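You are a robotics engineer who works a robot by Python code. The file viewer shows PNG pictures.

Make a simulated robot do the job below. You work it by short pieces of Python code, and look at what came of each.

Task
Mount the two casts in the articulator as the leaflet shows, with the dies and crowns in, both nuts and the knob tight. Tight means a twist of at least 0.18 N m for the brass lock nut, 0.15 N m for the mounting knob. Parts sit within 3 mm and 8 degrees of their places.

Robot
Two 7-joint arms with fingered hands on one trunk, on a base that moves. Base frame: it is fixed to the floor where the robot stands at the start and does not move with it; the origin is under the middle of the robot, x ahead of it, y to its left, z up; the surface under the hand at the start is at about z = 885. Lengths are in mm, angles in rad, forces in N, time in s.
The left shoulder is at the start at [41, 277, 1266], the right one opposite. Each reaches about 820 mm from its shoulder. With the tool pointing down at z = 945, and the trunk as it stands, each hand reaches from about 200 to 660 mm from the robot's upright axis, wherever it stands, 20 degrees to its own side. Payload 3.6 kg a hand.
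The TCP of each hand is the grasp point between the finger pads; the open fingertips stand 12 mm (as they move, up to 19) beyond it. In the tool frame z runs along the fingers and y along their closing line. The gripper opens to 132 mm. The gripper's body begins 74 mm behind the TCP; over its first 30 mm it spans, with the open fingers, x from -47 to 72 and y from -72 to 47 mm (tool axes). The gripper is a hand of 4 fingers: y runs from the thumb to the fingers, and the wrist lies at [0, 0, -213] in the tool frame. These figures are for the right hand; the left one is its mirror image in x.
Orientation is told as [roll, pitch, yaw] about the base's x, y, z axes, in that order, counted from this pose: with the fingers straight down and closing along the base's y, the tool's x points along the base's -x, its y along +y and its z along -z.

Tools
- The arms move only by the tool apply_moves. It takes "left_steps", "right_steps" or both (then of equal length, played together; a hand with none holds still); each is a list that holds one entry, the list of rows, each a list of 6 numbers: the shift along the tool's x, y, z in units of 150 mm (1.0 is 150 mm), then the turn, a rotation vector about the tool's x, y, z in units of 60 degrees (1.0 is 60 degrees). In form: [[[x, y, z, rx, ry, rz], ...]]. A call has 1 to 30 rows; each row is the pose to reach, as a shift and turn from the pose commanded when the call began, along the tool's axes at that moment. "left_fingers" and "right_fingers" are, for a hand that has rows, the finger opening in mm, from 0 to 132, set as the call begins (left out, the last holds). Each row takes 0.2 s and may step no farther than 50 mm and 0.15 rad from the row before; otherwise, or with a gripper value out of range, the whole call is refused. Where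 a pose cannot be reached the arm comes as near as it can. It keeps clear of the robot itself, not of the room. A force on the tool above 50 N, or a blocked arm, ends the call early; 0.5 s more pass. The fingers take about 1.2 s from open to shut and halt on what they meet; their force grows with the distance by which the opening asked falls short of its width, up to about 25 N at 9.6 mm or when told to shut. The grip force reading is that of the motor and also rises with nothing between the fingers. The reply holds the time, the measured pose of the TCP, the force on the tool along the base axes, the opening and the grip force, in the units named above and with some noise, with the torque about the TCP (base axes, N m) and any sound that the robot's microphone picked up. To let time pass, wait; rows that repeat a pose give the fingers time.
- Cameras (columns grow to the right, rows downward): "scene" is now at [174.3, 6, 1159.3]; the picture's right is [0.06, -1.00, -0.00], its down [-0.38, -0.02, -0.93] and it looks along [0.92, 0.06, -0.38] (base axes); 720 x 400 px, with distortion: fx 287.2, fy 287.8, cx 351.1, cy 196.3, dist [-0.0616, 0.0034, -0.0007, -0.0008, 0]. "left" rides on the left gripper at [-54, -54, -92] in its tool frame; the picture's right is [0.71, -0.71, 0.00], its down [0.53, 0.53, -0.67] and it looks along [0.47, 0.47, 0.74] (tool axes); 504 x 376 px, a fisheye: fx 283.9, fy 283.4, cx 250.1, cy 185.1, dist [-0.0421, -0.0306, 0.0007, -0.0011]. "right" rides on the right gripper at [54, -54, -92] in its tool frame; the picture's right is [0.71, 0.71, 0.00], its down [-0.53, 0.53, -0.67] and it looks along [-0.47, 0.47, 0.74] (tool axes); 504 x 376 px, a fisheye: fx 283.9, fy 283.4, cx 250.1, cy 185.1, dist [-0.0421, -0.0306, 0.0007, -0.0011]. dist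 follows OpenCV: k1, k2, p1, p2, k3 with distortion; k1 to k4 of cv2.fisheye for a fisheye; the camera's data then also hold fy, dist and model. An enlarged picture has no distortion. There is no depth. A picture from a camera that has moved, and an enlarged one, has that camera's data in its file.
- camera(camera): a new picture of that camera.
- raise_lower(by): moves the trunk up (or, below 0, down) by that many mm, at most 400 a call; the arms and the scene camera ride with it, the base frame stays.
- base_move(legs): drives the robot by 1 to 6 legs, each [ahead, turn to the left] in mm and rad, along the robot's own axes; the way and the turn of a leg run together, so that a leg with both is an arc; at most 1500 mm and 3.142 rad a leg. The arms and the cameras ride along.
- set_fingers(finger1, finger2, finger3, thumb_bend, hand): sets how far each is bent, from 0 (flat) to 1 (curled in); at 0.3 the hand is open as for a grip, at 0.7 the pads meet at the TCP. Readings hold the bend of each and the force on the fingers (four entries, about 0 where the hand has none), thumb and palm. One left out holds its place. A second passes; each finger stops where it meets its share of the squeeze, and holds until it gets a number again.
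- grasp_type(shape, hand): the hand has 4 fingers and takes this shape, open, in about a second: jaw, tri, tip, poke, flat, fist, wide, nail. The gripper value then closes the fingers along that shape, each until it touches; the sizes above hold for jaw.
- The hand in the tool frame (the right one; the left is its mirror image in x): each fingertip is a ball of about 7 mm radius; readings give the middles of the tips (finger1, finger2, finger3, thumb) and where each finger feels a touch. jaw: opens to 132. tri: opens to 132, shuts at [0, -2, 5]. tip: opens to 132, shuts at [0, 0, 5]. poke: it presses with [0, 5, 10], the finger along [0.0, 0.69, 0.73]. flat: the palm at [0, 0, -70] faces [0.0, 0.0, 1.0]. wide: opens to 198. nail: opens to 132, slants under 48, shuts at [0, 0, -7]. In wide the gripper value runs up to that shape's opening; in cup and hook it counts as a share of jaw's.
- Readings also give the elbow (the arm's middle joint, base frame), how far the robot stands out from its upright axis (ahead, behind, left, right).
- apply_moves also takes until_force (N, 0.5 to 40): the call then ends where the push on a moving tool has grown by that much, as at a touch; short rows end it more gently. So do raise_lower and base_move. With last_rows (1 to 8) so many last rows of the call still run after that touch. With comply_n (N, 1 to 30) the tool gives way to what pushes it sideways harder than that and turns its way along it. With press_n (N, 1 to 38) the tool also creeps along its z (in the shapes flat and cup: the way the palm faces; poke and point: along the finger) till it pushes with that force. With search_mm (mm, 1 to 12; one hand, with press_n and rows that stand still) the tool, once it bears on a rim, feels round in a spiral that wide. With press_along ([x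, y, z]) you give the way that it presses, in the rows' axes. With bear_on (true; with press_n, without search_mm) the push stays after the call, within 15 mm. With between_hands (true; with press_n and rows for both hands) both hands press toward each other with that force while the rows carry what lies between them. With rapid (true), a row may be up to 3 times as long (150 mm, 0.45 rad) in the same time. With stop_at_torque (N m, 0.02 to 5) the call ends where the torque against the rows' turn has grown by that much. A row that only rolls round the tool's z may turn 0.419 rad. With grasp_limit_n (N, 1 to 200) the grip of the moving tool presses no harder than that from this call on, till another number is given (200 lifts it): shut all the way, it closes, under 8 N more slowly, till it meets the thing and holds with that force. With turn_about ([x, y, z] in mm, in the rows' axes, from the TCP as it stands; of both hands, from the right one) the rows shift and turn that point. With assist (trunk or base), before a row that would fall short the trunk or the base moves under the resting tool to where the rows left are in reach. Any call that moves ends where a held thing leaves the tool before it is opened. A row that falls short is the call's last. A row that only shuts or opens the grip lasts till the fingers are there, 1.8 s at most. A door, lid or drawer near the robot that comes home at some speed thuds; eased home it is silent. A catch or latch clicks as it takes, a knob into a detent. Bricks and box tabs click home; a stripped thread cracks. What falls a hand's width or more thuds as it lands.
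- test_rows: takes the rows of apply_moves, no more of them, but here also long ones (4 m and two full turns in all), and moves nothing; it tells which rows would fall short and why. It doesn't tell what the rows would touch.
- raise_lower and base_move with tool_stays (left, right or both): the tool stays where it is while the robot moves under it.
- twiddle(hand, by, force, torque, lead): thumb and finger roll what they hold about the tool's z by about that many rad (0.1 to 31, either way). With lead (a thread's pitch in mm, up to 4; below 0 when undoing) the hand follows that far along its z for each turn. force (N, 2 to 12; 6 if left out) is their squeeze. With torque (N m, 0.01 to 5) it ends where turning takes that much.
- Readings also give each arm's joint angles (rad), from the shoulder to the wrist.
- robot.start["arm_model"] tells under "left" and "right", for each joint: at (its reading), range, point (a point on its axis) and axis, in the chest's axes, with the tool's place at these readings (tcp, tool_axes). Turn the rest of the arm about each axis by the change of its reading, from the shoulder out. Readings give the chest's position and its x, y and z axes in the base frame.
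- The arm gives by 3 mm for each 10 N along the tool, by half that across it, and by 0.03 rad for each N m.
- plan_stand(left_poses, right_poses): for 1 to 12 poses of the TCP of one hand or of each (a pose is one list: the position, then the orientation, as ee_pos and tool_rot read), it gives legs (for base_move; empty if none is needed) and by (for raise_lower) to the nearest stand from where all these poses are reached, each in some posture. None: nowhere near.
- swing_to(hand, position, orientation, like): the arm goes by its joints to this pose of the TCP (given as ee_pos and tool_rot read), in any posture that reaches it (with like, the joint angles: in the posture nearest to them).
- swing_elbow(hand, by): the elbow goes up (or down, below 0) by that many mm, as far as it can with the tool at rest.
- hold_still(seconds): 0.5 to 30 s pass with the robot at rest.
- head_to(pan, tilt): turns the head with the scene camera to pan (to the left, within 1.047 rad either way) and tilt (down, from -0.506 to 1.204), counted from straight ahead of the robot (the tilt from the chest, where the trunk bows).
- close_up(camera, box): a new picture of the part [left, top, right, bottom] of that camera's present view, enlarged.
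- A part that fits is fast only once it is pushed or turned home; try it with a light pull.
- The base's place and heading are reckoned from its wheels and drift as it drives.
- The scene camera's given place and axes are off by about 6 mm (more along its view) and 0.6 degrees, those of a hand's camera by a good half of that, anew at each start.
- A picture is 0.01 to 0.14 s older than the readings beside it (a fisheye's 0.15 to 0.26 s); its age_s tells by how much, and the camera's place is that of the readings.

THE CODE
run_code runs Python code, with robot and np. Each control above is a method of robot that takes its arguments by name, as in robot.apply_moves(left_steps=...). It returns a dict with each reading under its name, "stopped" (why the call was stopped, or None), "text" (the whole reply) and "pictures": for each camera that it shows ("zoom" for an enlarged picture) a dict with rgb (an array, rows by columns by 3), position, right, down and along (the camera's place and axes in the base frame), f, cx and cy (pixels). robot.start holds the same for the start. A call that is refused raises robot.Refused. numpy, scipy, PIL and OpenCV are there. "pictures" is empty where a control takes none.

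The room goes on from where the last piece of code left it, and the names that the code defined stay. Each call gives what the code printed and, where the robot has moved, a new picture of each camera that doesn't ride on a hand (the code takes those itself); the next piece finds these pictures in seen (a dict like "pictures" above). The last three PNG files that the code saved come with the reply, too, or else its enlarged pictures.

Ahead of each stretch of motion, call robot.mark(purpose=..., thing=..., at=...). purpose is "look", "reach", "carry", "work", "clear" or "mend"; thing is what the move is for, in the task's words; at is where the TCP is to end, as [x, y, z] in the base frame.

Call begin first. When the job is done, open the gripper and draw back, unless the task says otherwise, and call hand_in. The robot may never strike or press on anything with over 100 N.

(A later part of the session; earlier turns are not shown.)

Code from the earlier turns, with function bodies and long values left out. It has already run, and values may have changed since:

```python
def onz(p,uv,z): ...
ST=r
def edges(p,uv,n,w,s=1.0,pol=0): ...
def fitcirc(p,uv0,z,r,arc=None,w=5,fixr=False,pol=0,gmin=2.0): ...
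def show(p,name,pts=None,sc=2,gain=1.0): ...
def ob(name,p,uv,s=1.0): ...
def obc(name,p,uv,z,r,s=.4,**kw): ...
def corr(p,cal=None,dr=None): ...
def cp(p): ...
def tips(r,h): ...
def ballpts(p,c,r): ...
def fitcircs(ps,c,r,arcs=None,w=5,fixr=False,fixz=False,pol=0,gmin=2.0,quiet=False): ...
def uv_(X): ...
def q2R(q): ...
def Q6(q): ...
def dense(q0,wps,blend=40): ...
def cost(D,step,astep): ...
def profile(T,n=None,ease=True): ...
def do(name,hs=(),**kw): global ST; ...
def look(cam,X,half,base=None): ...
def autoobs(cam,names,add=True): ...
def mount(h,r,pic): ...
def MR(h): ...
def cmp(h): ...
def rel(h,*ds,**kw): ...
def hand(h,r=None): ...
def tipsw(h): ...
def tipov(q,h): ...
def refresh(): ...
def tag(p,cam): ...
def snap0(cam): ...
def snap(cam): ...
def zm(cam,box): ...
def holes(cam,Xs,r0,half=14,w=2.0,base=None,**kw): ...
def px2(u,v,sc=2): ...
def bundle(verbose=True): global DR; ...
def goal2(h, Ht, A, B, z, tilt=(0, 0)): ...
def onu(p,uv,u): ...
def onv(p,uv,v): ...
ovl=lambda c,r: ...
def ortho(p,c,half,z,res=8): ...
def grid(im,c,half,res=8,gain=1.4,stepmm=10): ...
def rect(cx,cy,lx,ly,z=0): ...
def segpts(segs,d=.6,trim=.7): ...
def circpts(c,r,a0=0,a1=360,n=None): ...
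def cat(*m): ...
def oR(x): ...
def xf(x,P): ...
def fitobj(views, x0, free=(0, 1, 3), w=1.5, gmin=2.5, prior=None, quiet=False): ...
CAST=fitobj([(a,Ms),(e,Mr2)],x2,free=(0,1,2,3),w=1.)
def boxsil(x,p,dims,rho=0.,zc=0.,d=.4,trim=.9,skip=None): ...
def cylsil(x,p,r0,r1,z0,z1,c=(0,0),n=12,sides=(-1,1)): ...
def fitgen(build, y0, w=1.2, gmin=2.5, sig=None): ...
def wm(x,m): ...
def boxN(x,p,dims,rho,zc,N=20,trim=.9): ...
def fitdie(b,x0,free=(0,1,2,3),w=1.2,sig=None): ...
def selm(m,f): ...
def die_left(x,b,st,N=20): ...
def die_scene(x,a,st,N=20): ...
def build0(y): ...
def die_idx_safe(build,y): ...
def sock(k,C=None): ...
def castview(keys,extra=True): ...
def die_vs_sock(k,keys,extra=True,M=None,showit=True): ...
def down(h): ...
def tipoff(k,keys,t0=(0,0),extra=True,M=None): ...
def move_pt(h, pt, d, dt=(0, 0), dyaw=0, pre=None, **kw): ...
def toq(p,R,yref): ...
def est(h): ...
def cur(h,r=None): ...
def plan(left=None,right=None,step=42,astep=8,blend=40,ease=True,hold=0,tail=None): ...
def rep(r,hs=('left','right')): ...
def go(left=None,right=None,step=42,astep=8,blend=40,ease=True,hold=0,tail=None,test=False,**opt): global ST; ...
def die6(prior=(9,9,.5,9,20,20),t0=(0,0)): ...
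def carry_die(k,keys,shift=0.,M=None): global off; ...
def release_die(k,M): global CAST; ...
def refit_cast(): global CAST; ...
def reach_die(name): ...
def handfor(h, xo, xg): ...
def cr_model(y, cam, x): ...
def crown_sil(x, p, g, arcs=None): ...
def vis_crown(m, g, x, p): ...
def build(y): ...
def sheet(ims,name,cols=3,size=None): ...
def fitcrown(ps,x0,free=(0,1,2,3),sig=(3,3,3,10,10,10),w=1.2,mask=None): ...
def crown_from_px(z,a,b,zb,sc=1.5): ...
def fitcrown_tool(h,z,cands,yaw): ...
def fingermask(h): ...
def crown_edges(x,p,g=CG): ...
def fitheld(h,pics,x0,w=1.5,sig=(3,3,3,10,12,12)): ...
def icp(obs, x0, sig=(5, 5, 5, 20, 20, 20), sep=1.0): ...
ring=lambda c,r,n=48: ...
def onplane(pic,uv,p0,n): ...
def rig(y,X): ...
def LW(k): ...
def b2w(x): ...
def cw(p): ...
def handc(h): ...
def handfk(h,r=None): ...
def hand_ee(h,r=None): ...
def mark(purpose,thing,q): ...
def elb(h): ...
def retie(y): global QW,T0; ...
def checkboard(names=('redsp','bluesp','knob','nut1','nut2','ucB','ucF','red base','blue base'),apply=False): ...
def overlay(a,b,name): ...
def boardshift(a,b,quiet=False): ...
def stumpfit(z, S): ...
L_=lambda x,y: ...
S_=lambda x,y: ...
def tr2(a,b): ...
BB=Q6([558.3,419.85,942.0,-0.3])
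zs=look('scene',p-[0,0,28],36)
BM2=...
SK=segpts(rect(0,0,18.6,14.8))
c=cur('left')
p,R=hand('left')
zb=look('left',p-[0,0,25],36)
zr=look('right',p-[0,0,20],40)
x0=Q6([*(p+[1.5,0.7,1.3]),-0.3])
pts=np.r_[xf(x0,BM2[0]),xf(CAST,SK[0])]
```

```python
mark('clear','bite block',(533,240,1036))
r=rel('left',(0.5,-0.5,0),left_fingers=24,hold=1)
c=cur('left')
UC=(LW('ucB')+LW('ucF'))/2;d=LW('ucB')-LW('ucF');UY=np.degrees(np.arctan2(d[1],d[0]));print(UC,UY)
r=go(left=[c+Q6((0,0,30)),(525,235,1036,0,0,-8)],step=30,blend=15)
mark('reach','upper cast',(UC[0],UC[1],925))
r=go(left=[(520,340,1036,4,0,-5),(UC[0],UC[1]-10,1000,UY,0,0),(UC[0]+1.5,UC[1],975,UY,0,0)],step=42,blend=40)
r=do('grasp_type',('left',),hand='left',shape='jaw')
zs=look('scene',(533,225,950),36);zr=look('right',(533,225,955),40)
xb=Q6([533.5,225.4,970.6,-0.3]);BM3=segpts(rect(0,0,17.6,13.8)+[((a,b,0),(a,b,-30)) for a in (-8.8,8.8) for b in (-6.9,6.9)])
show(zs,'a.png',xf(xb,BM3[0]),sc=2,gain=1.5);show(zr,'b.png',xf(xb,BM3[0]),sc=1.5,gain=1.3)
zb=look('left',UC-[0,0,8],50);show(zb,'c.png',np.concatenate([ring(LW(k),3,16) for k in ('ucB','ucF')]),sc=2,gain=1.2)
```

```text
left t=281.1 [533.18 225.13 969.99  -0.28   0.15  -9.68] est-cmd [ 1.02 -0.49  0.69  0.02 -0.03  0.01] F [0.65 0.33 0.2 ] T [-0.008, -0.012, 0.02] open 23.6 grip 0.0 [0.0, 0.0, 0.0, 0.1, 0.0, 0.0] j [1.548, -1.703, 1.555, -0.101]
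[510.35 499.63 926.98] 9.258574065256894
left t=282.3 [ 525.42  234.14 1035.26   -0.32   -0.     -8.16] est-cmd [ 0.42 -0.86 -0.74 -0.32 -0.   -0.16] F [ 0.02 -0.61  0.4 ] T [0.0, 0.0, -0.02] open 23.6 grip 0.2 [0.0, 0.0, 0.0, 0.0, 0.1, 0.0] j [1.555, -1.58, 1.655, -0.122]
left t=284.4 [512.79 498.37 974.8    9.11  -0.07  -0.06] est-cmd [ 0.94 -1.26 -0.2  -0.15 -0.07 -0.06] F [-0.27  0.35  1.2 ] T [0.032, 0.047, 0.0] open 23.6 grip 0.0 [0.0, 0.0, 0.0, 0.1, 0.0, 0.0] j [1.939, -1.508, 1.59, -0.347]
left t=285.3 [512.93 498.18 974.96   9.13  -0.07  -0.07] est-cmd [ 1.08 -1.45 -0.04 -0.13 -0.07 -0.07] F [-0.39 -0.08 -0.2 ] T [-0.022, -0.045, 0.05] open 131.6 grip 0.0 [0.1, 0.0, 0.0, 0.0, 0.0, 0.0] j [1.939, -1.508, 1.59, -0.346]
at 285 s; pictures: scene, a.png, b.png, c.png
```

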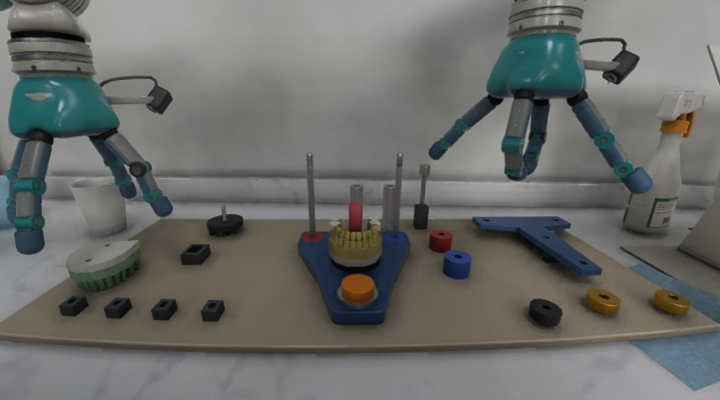

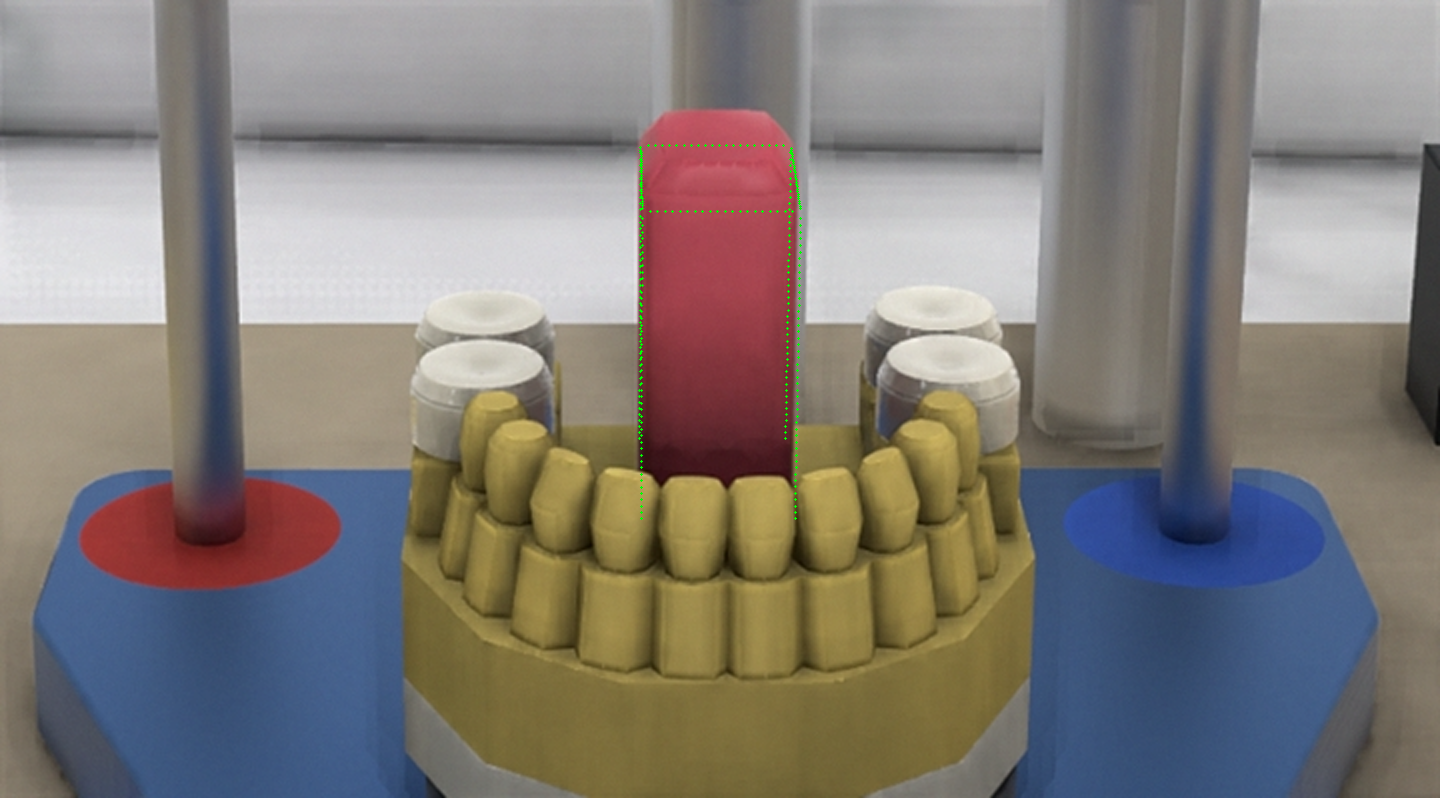

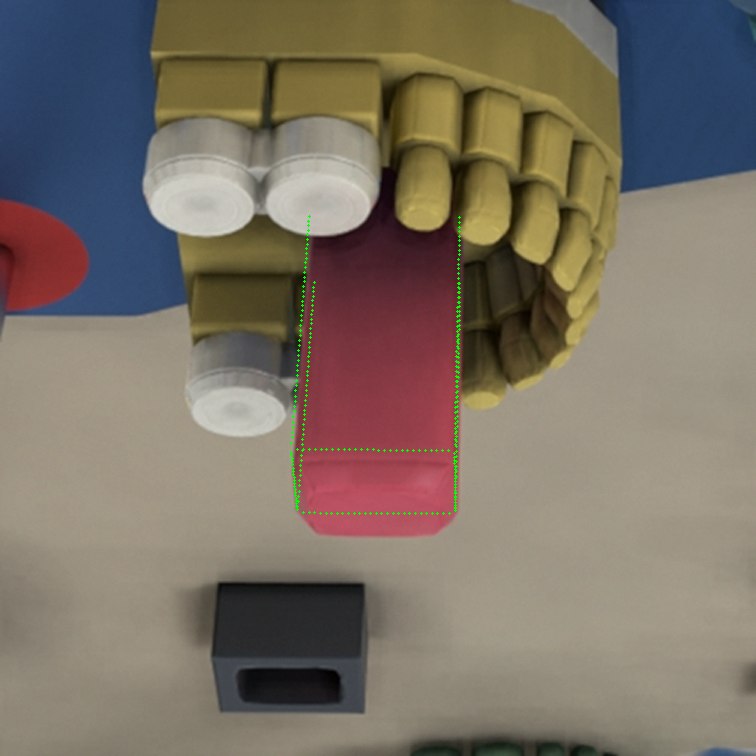

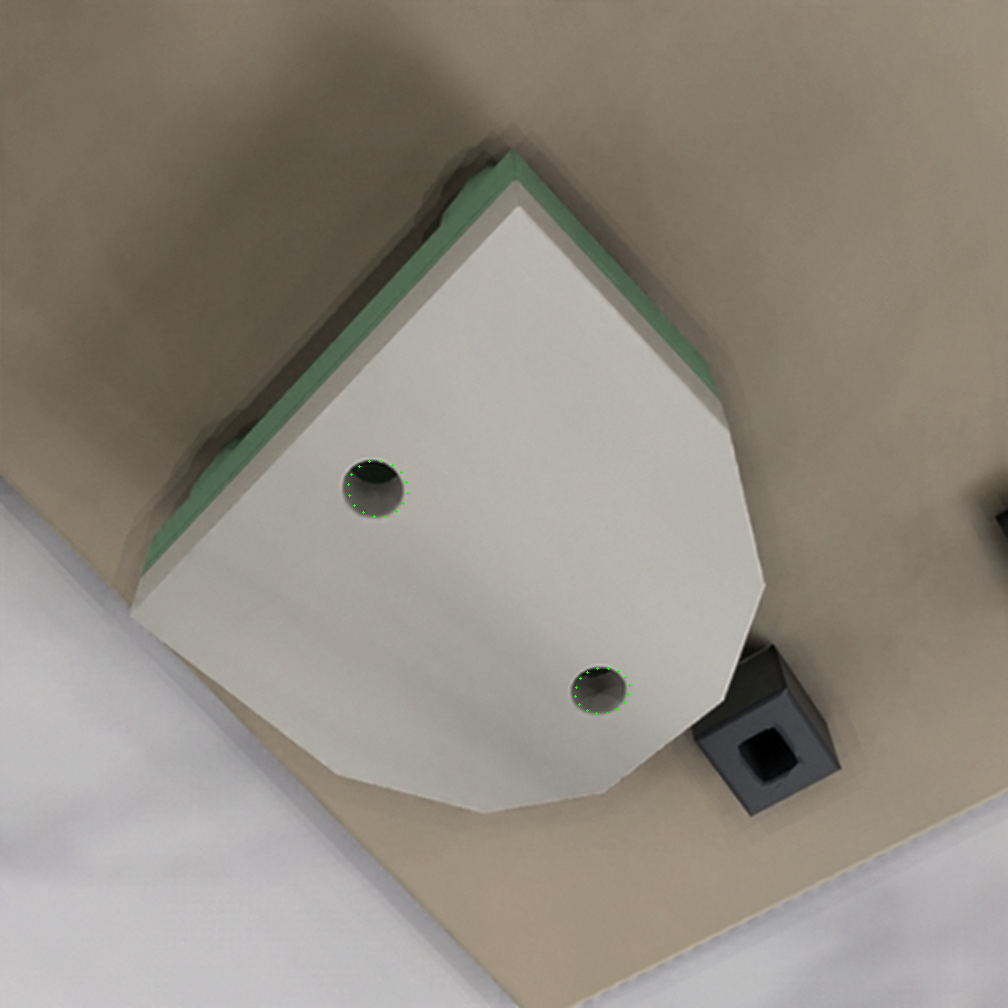

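```python
cor=[(519,206),(728,430),(764,585),(723,699),(604,791),(485,812),(338,774),(131,612)]
zs=look('scene',UC-[0,0,12],50)
hb=[]
for k in ('ucB','ucF'):
    a=look('left',LW(k),10);b=look('scene',LW(k),16);hb.append(fitcircs([a,b],LW(k),3.0,w=8))
hb=np.array(hb);print(hb)
UC=hb[:,:3].mean(0);d=hb[0]-hb[1];UY=np.degrees(np.arctan2(d[1],d[0]));XU=Q6([*UC,UY]);print(XU,'pitch',np.degrees(np.arctan2(d[2],34.6)))
UPOLY=np.array([(onz(zb,np.array(c)/2,UC[2])-UC)@oR(XU) for c in cor]);print(UPOLY)
show(zs,'a.png',xf(XU,segpts([(UPOLY[i],UPOLY[(i+1)%8]) for i in range(8)])[0]),sc=2,gain=1.4)
```

```text
circle [527.3  502.82 926.76] r 3.05 med 0.28 n 199
  circle [493.65 497.32 926.63] r 3.06 med 0.27 n 196
[[527.3  502.82 926.76   3.05]
 [493.65 497.32 926.63   3.06]]
[510.48 500.07 926.7    9.29   0.     0.  ] pitch 0.2142791983627363
[[ 25.83 -28.87   0.  ]
 [ -3.71 -28.99   0.  ]
 [-19.79 -21.03   0.  ]
 [-27.89  -9.06   0.  ]
 [-27.97   8.77   0.  ]
 [-20.23  20.76   0.  ]
 [ -4.1   28.88   0.  ]
 [ 25.86  28.53   0.  ]]
at 285 s; pictures: a.png
```

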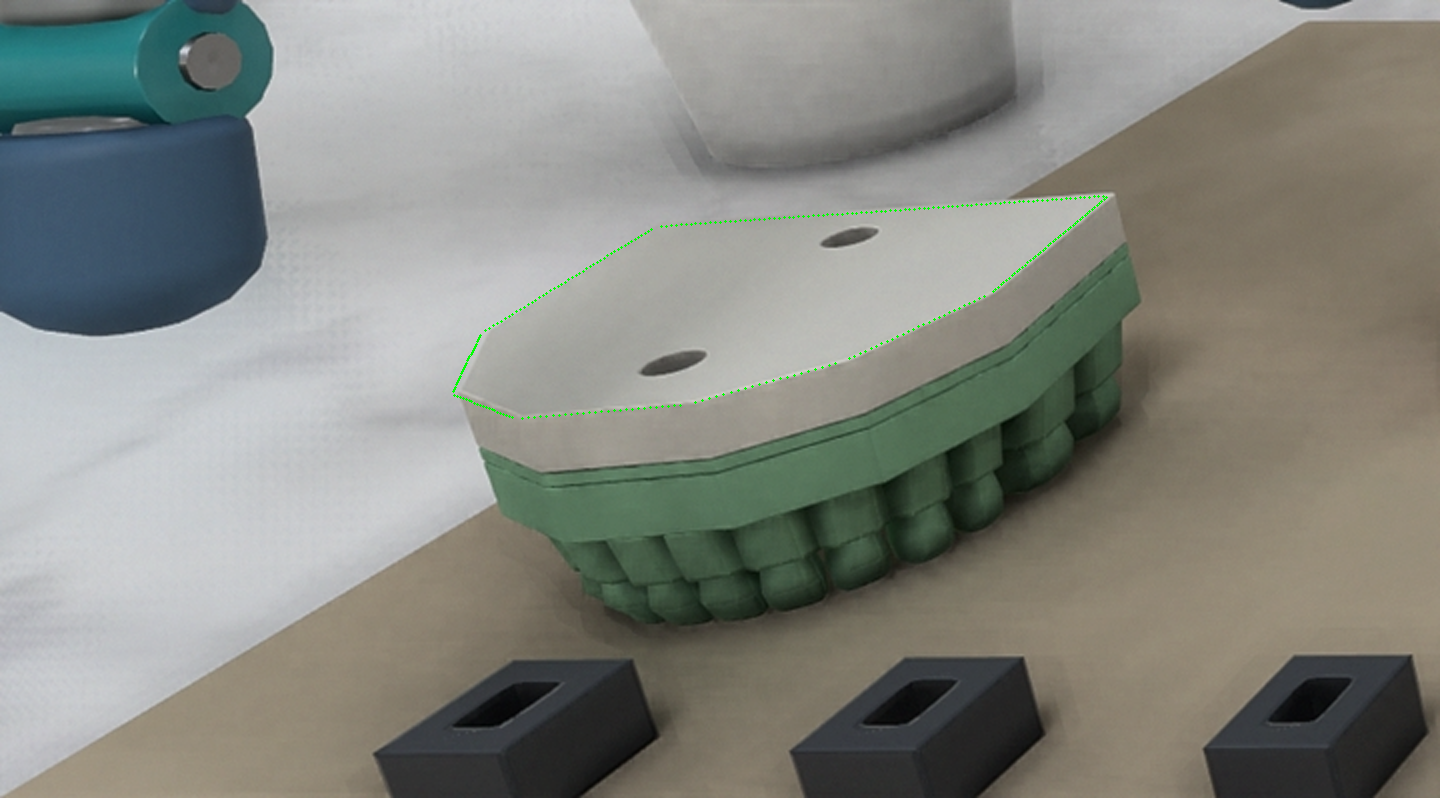

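```python
UPOLY=np.array([(26,-29,0),(-4,-29,0),(-20,-21,0),(-28,-9,0),(-28,9,0),(-20,21,0),(-4,29,0),(26,29,0)],float)
UM=segpts([(UPOLY[i],UPOLY[(i+1)%8]) for i in range(8)])
q=np.array([UC[0]-0.5,UC[1]+0.5,925,UY,0,0])
r=go(left=[q+Q6((0,0,25)),q],step=12,blend=8,left_fingers=76,hold=2)
print(ST['left_fingertips'])
zb=look('left',UC,48);x=fitobj([(zb,UM)],XU,free=(0,1,3),w=2);p,R=hand('left');print('rel',x[:3]-p)
show(zb,'a.png',sc=1.5,gain=1.2)
```

```text
> left_mean force: [0.14, -0.17, -0.11]
left t=287.4 [510.26 501.82 923.99   9.09  -0.09  -0.06] est-cmd [ 0.29  1.25 -1.01 -0.2  -0.09 -0.06] F [ 0.02 -0.61  0.5 ] T [0.012, -0.008, 0.0] open 75.1 grip 0.0 [0.1, 0.1, 0.0, 0.0, 0.0, 0.1] j [1.95, -1.606, 1.508, -0.347]
[[-44.2, 0.1, 5.6], [0.1, 43.4, 4.8], [44.1, 0.3, 5.1], [0.7, -45.4, 5.3]]
  fit [511.09 499.78 926.7    9.11   0.     0.  ] med 0.097 mm n 299
rel [ 0.83 -2.04  2.71]
at 287 s; pictures: scene, a.png
```

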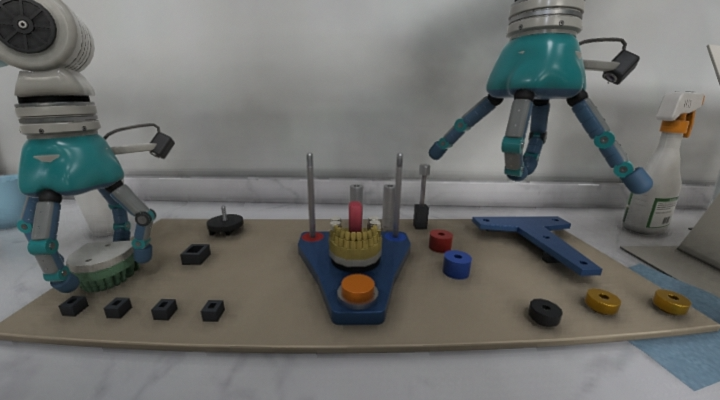

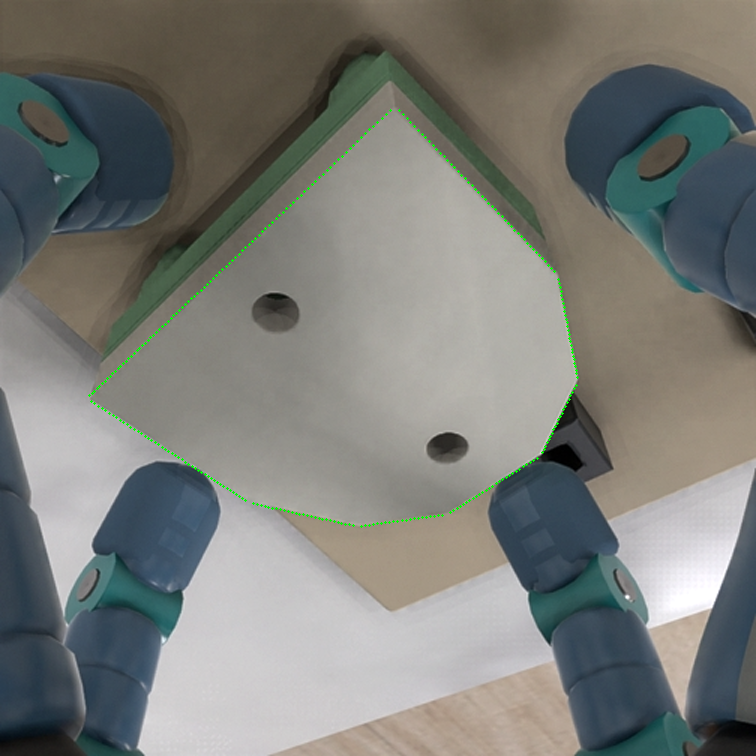

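```python
r=rel('left',(0.5,-1.5,0),left_fingers=0,grasp_limit_n=14,hold=4)
print(ST['left_fingertips'],ST['left_finger forces'])
if ST['left_finger_force']<7: r=do('hold_still',('left',),seconds=0.5)
mark('carry','upper cast',(533.5,225.4,983))
r=rel('left',(0,-6,45),step=16,hold=2)
print(ST['left_fingertips'],ST['left_finger forces'],ST.get('left_touch'))
p,R=hand('left');zb=look('left',p,48);zs=look('scene',p-[0,0,10],50)
UM2=cat(UM,circpts((17.05,0,0),3.05,0,360,30),circpts((-17.05,0,0),3.05,0,360,30))
x=fitobj([(zb,UM2)],[p[0]+.5,p[1],p[2]+2.7,UY,0,0],free=(0,1,2,3),w=2.5)
zb.pop('_ov');x=fitobj([(zb,UM2)],x,free=(0,1,2,3,4,5),w=1);print('in tool',R.T@(x[:3]-p))
show(zb,'a.png',sc=1.5,gain=1.2);show(zs,'b.png',xf(x,UM[0]),sc=2,gain=1.5)
```

```text
> left_mean force: [0.2, 0.15, 0.23]
  > left_touch: [[-24.5, 0.3, 6.2], [0.6, 29.5, 4.4], [29.1, 0.5, 4.9], [-0.5, -29.0, 5.5]]
left t=288.9 [511.34 500.42 924.35   9.14  -0.02  -0.04] est-cmd [ 0.87  1.34 -0.65 -0.15 -0.02 -0.04] F [ 1.04  0.41 -0.2 ] T [-0.002, 0.01, 0.0] open 53.5 grip 13.9 [4.7, 5.0, 4.8, 0.0, 5.0, 0.0] j [1.944, -1.606, 1.51, -0.346]
[[-29.4, -0.2, 5.2], [0.1, 32.6, 4.9], [33.6, -0.1, 5.2], [0.7, -33.5, 4.6]] [4.7, 5.0, 4.8, 0.0, 5.0, 0.0]
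  > left_mean force: [-0.06, 0.15, -0.55]
  > left_touch: [[-26.4, 0.7, 4.8], [0.2, 28.8, 5.7], [27.8, -0.4, 4.9], [-0.2, -28.8, 4.9]]
left t=290.3 [509.76 493.19 969.08   9.12  -0.06  -0.1 ] est-cmd [-0.71  0.12 -0.92 -0.17 -0.06 -0.1 ] F [ 0.59 -0.4  -1.  ] T [0.016, 0.023, -0.01] open 52.4 grip 14.0 [11.9, 13.0, 12.7, 0.0, 13.0, 0.0] j [1.953, -1.522, 1.588, -0.325]
[[-29.0, 0.0, 5.2], [0.1, 32.6, 4.9], [31.7, 0.8, 5.0], [0.0, -32.6, 5.5]] [11.9, 13.0, 12.7, 0.0, 13.0, 0.0] [[-26.4, 0.7, 4.8], [0.2, 28.8, 5.7], [27.8, -0.4, 4.9], [-0.2, -28.8, 4.9]]
  fit [509.08 493.13 971.51   9.38   0.     0.  ] med 0.029 mm n 354
  fit [509.09 493.12 971.53   9.35   0.01  -0.05] med 0.029 mm n 354
in tool [ 0.67  0.03 -2.45]
at 290 s; pictures: scene, a.png, b.png
```

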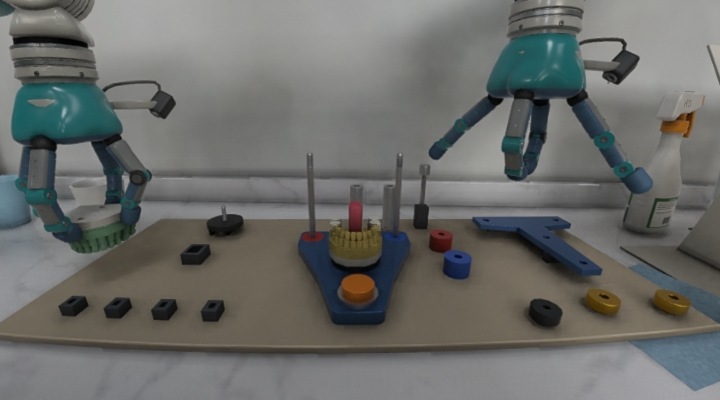

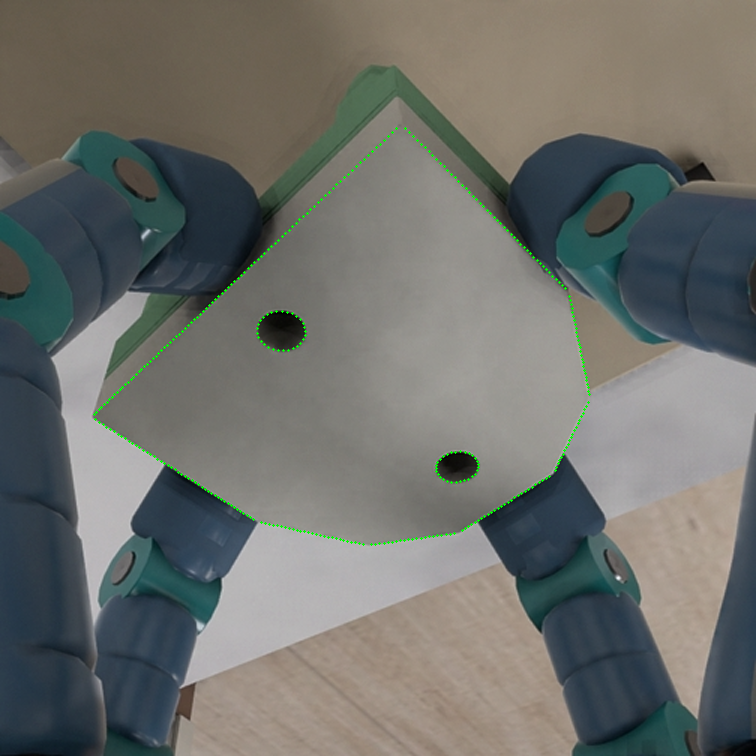

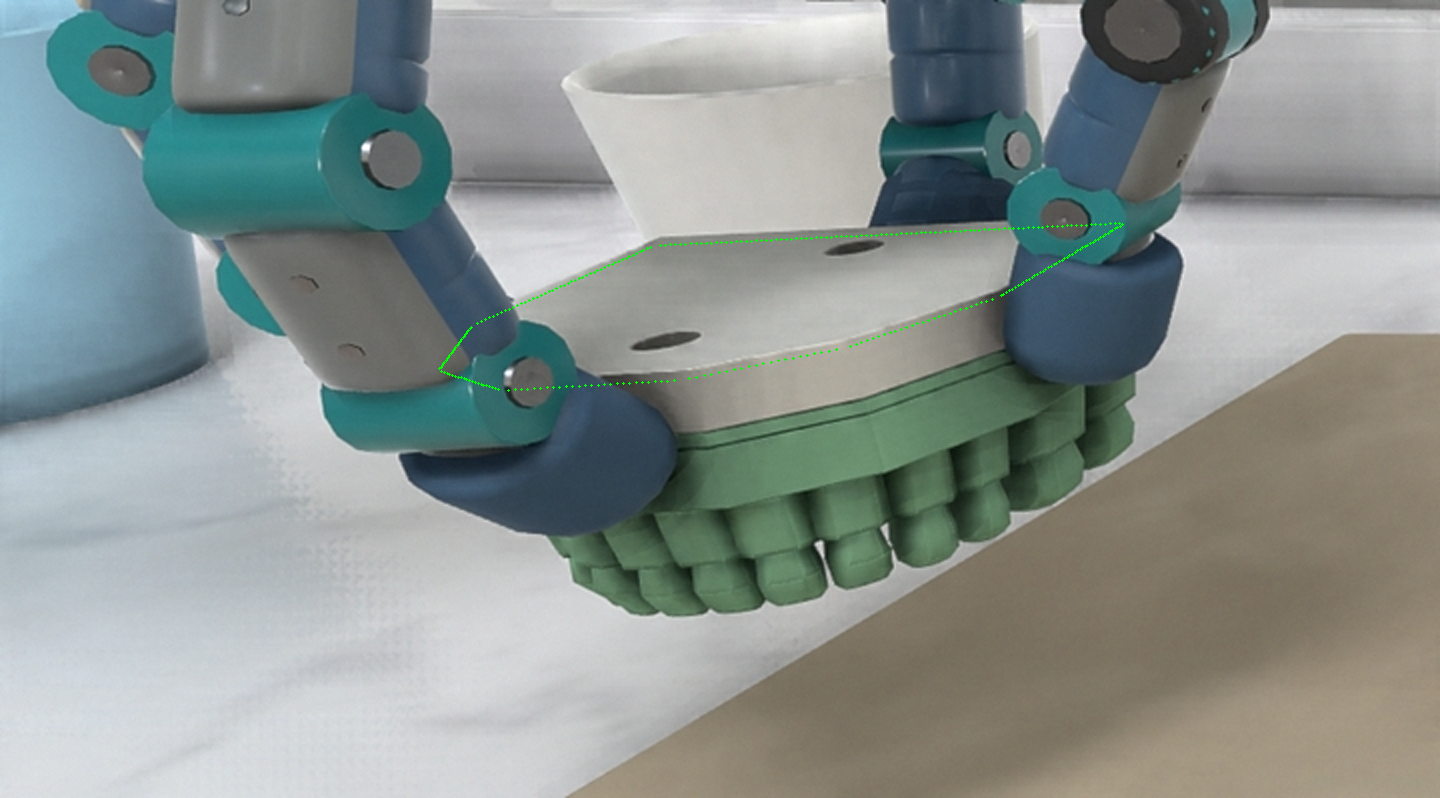

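```python
UT=R.T@(x[:3]-p)
r=go(left=[(500,430,1020,5,0,0),(500,250,1022,0,0,0),(534.2,225.6,1018,-0.5,0,0),(534.2,225.6,999,-0.5,0,0)],step=38,blend=25,hold=2)
print(ST['left_finger forces'])
p,R=hand('left');x=Q6([*(p+R@UT),cur('left')[3]+.23])
zb=look('left',p,48);zs=look('scene',p-[0,0,28],48);zr=look('right',p-[0,0,28],52)
x=fitobj([(zb,UM2)],x,free=(0,1,2,3,4,5),w=1.2);print('in tool',R.T@(x[:3]-p))
LP=segpts([(UPOLY[i],UPOLY[(i+1)%8]) for i in range(8)]);XL=Q6([533.58,225.3,934.87,-0.27])
pts=np.r_[xf(x,UM[0]),xf(x-Q6((0,0,18)),UM[0]),xf(XL,LP[0]),xf(xb+Q6((0,0,1.2)),BM3[0])]
show(zs,'a.png',pts,sc=2,gain=1.5);show(zr,'b.png',pts,sc=2,gain=1.3)
```

```text
> left_mean force: [-0.27, 0.0, -1.29]
  > left_touch: [[-25.7, 0.0, 5.2], [-0.6, 29.8, 5.8], [28.4, 0.2, 4.6], [-0.2, -29.4, 5.0]]
left t=293.2 [534.02 224.56 996.9   -0.47  -0.03  -0.16] est-cmd [-0.18 -1.04 -2.1   0.03 -0.03 -0.16] F [-1.04  0.1  -1.3 ] T [0.026, 0.025, 0.01] open 52.4 grip 13.8 [11.9, 12.9, 12.7, 0.1, 12.8, 0.0] j [1.375, -1.539, 1.642, -0.243]
[11.9, 12.9, 12.7, 0.1, 12.8, 0.0]
  fit [533.46 224.62 999.29  -0.1    0.14   0.01] med 0.037 mm n 361
in tool [ 0.55  0.05 -2.39]
at 293 s; pictures: scene, a.png, b.png
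```

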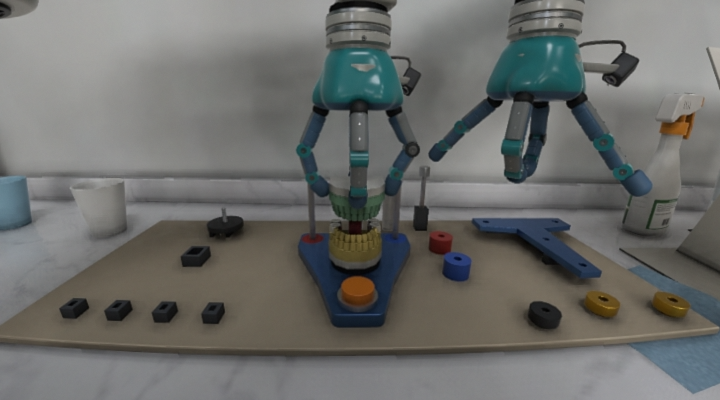

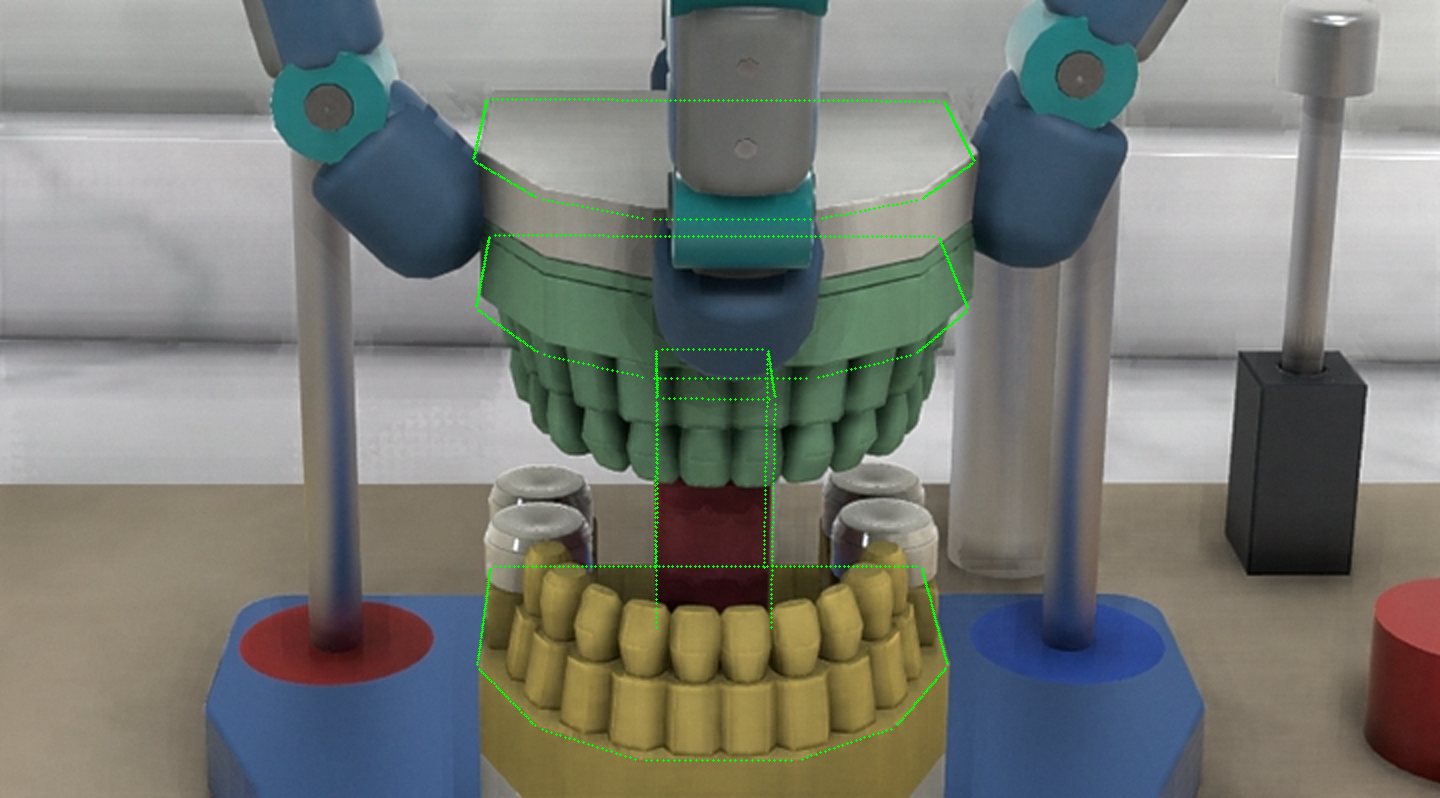

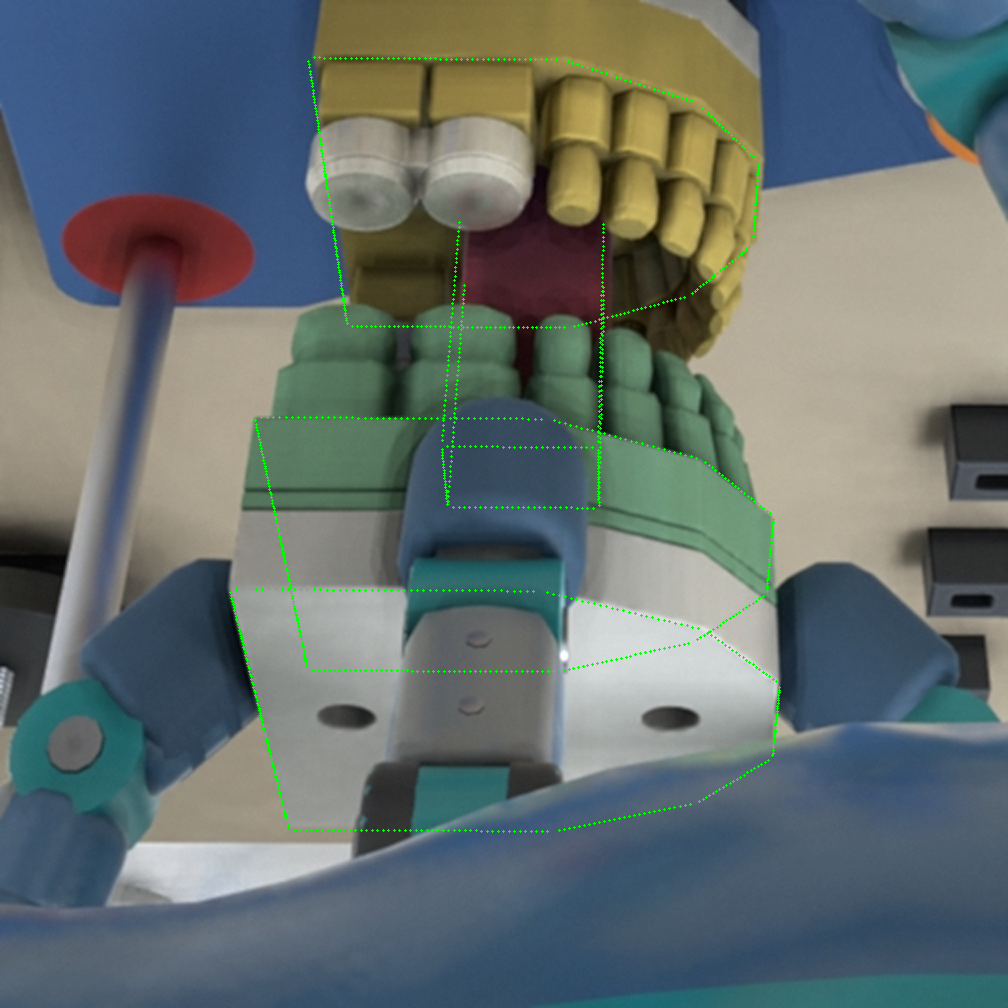

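```python
c=cur('left')
r=go(left=[c+Q6((-0.4,1.1,-3,-0.15)),c+Q6((-0.4,1.1,-20,-0.15))],step=2.6,blend=1,until_force=3.5)
print(ST['left_finger forces'])
p,R=hand('left');x=Q6([*(p+R@UT),cur('left')[3]+.3])
zb=look('left',p,48);zs=look('scene',p-[0,0,25],48);zr=look('right',p-[0,0,25],52)
x=fitobj([(zb,UM2)],x,free=(0,1,2,3,4,5),w=1.2);print('in tool',R.T@(x[:3]-p))
pts=np.r_[xf(x,UM[0]),xf(x-Q6((0,0,18)),UM[0]),xf(XL,LP[0])]
show(zs,'a.png',pts,sc=2,gain=1.5);show(zr,'b.png',pts,sc=2,gain=1.3)
```

```text
STOPPED: stopped in row 10 (left hand): the force on the tool changed by as much as was asked; the commanded pose now lies on the row's line, as far along as the tool got
  > left_touch: [[-25.3, -0.2, 4.5], [-0.2, 28.7, 3.9], [28.2, 0.4, 5.2], [0.4, -28.7, 4.5]]
left t=295.8 [533.32 225.88 981.69  -0.44   0.01  -0.11] est-cmd [-0.48 -0.82  2.69  0.21  0.01 -0.11] F [-0.04  0.2  -0.4 ] T [-0.02, -0.004, -0.03] open 52.4 grip 14.7 [12.2, 13.2, 12.7, 0.1, 13.4, 0.0] j [1.388, -1.557, 1.621, -0.237]
[12.2, 13.2, 12.7, 0.1, 13.4, 0.0]
  fit [532.76 226.02 984.22  -0.11   0.1    0.23] med 0.023 mm n 355
in tool [ 0.56  0.13 -2.53]
at 296 s; pictures: scene, a.png, b.png
```

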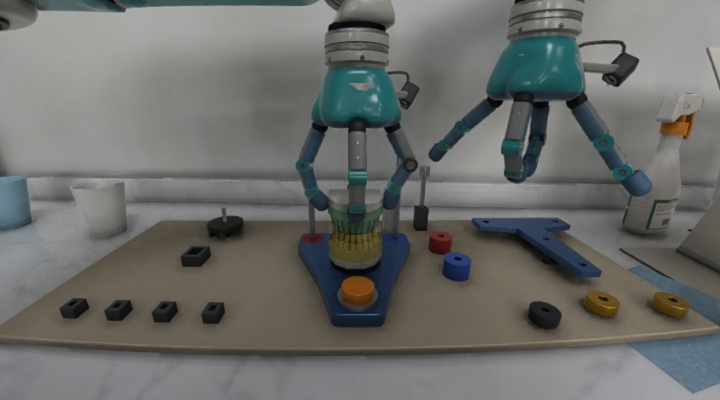

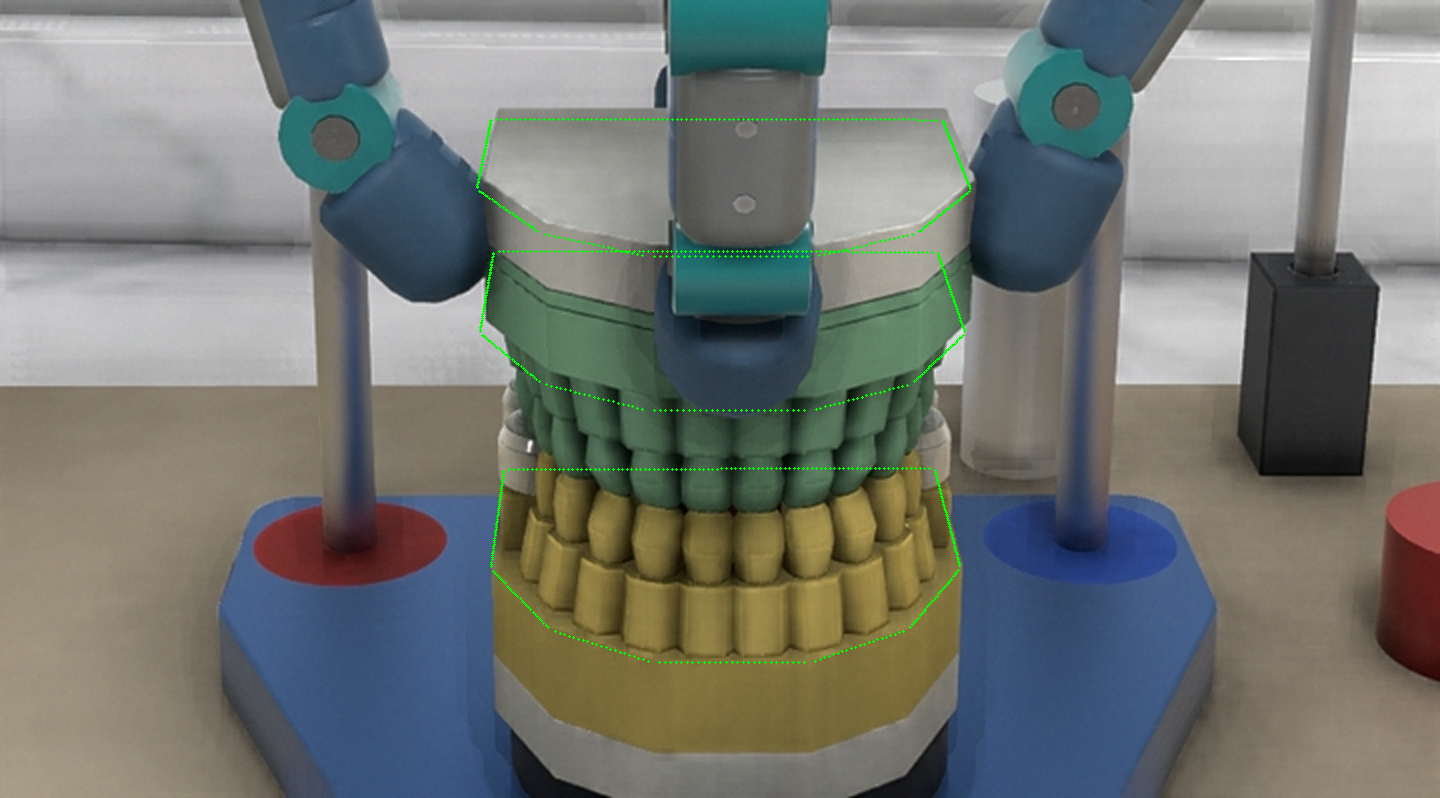

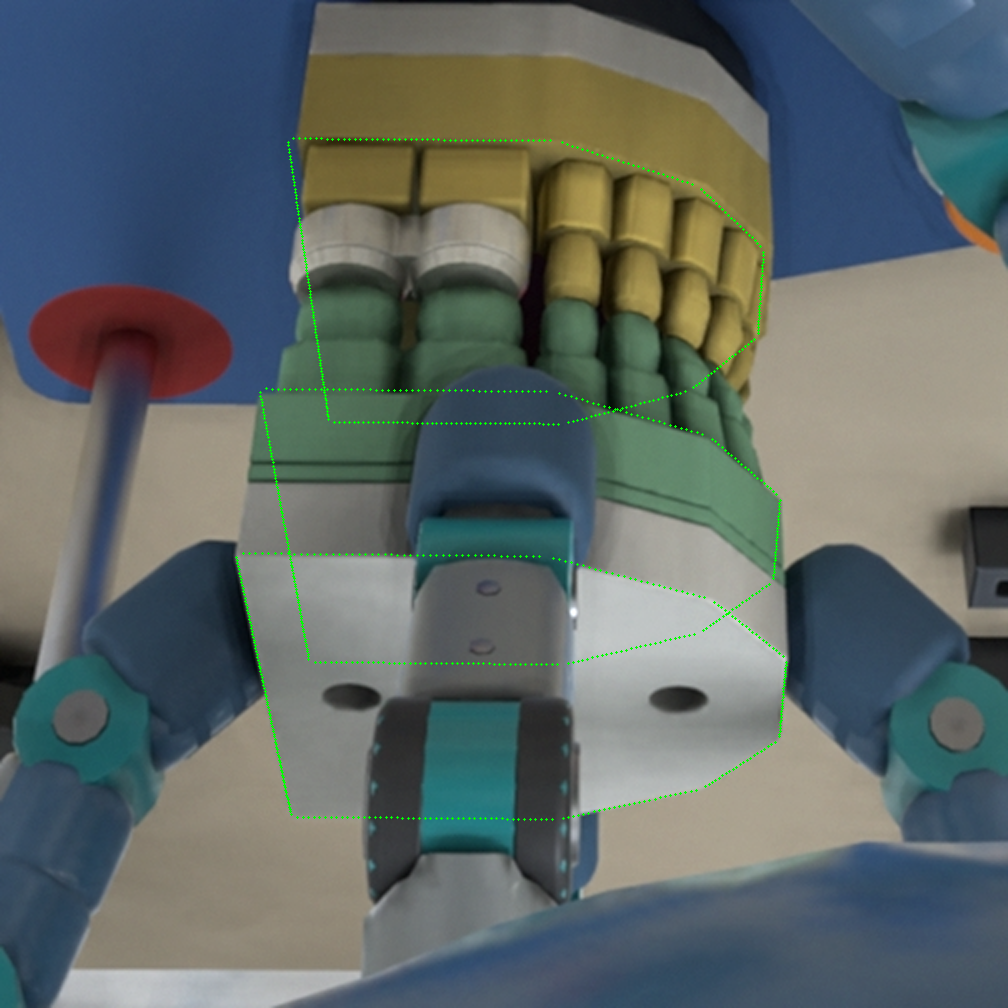

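```python
mark('clear','upper cast',(533,235,1040))
r=rel('left',(0,0,0),left_fingers=70,hold=1)
c=cur('left')
mark('reach','upper plate',(643,419.5,912))
r=go(left=[c+Q6((0,0,30)),(533,232,1045,0,0,0),(570,350,1045,0,0,0),(640,419,985,0,0,0),(643,419.5,965,0,0,0)],step=40,blend=25,hold=2)
zs=look('scene',(533,225,965),48);zr=look('right',(533,225,965),52)
XUC=fitobj([(zs,UM2),(zr,UM2)],[533,225.4,985.5,-0.1],free=(0,1,2,3),w=1.5);
zs.pop('_ov');zr.pop('_ov');XUC=fitobj([(zs,UM2),(zr,UM2)],XUC,free=(0,1,2,3,4,5),w=1)
sheet([show(zs,None,sc=2,gain=1.5),show(zr,None,sc=2,gain=1.3)],'a.png',cols=2,size=640)
zs=look('scene',(643.2,419.5,908),30);zb=look('left',(643.2,419.5,908),42)
show(zs,'b.png',sc=2,gain=2.4);show(zb,'c.png',sc=2,gain=1.6)
```

```text
> left_mean force: [-0.17, 0.1, 0.62]
left t=297.2 [533.13 225.84 981.09  -0.44  -0.05  -0.1 ] est-cmd [-0.19 -0.04 -0.6   0.   -0.06  0.01] F [ 0.33 -0.65  0.3 ] T [0.02, 0.004, 0.05] open 69.6 grip 0.0 [0.1, 0.1, 0.1, 0.0, 0.0, 0.0] j [1.388, -1.557, 1.62, -0.237]
  > left_mean force: [0.35, 0.06, -0.06]
left t=299.7 [644.38 420.14 961.03  -0.47  -0.02  -0.08] est-cmd [ 1.38  0.64 -3.97 -0.47 -0.02 -0.08] F [0.28 0.67 0.2 ] T [-0.008, -0.012, 0.0] open 69.1 grip 0.1 [0.0, 0.1, 0.0, 0.0, 0.0, 0.0] j [1.211, -1.587, 1.597, -0.768]
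  fit [532.84 225.23 985.15  -0.28   0.     0.  ] med 0.104 mm n 571
  fit [533.09 225.3  984.89  -0.24  -0.1    1.14] med 0.032 mm n 490
at 300 s; pictures: scene, a.png, b.png, c.png
```

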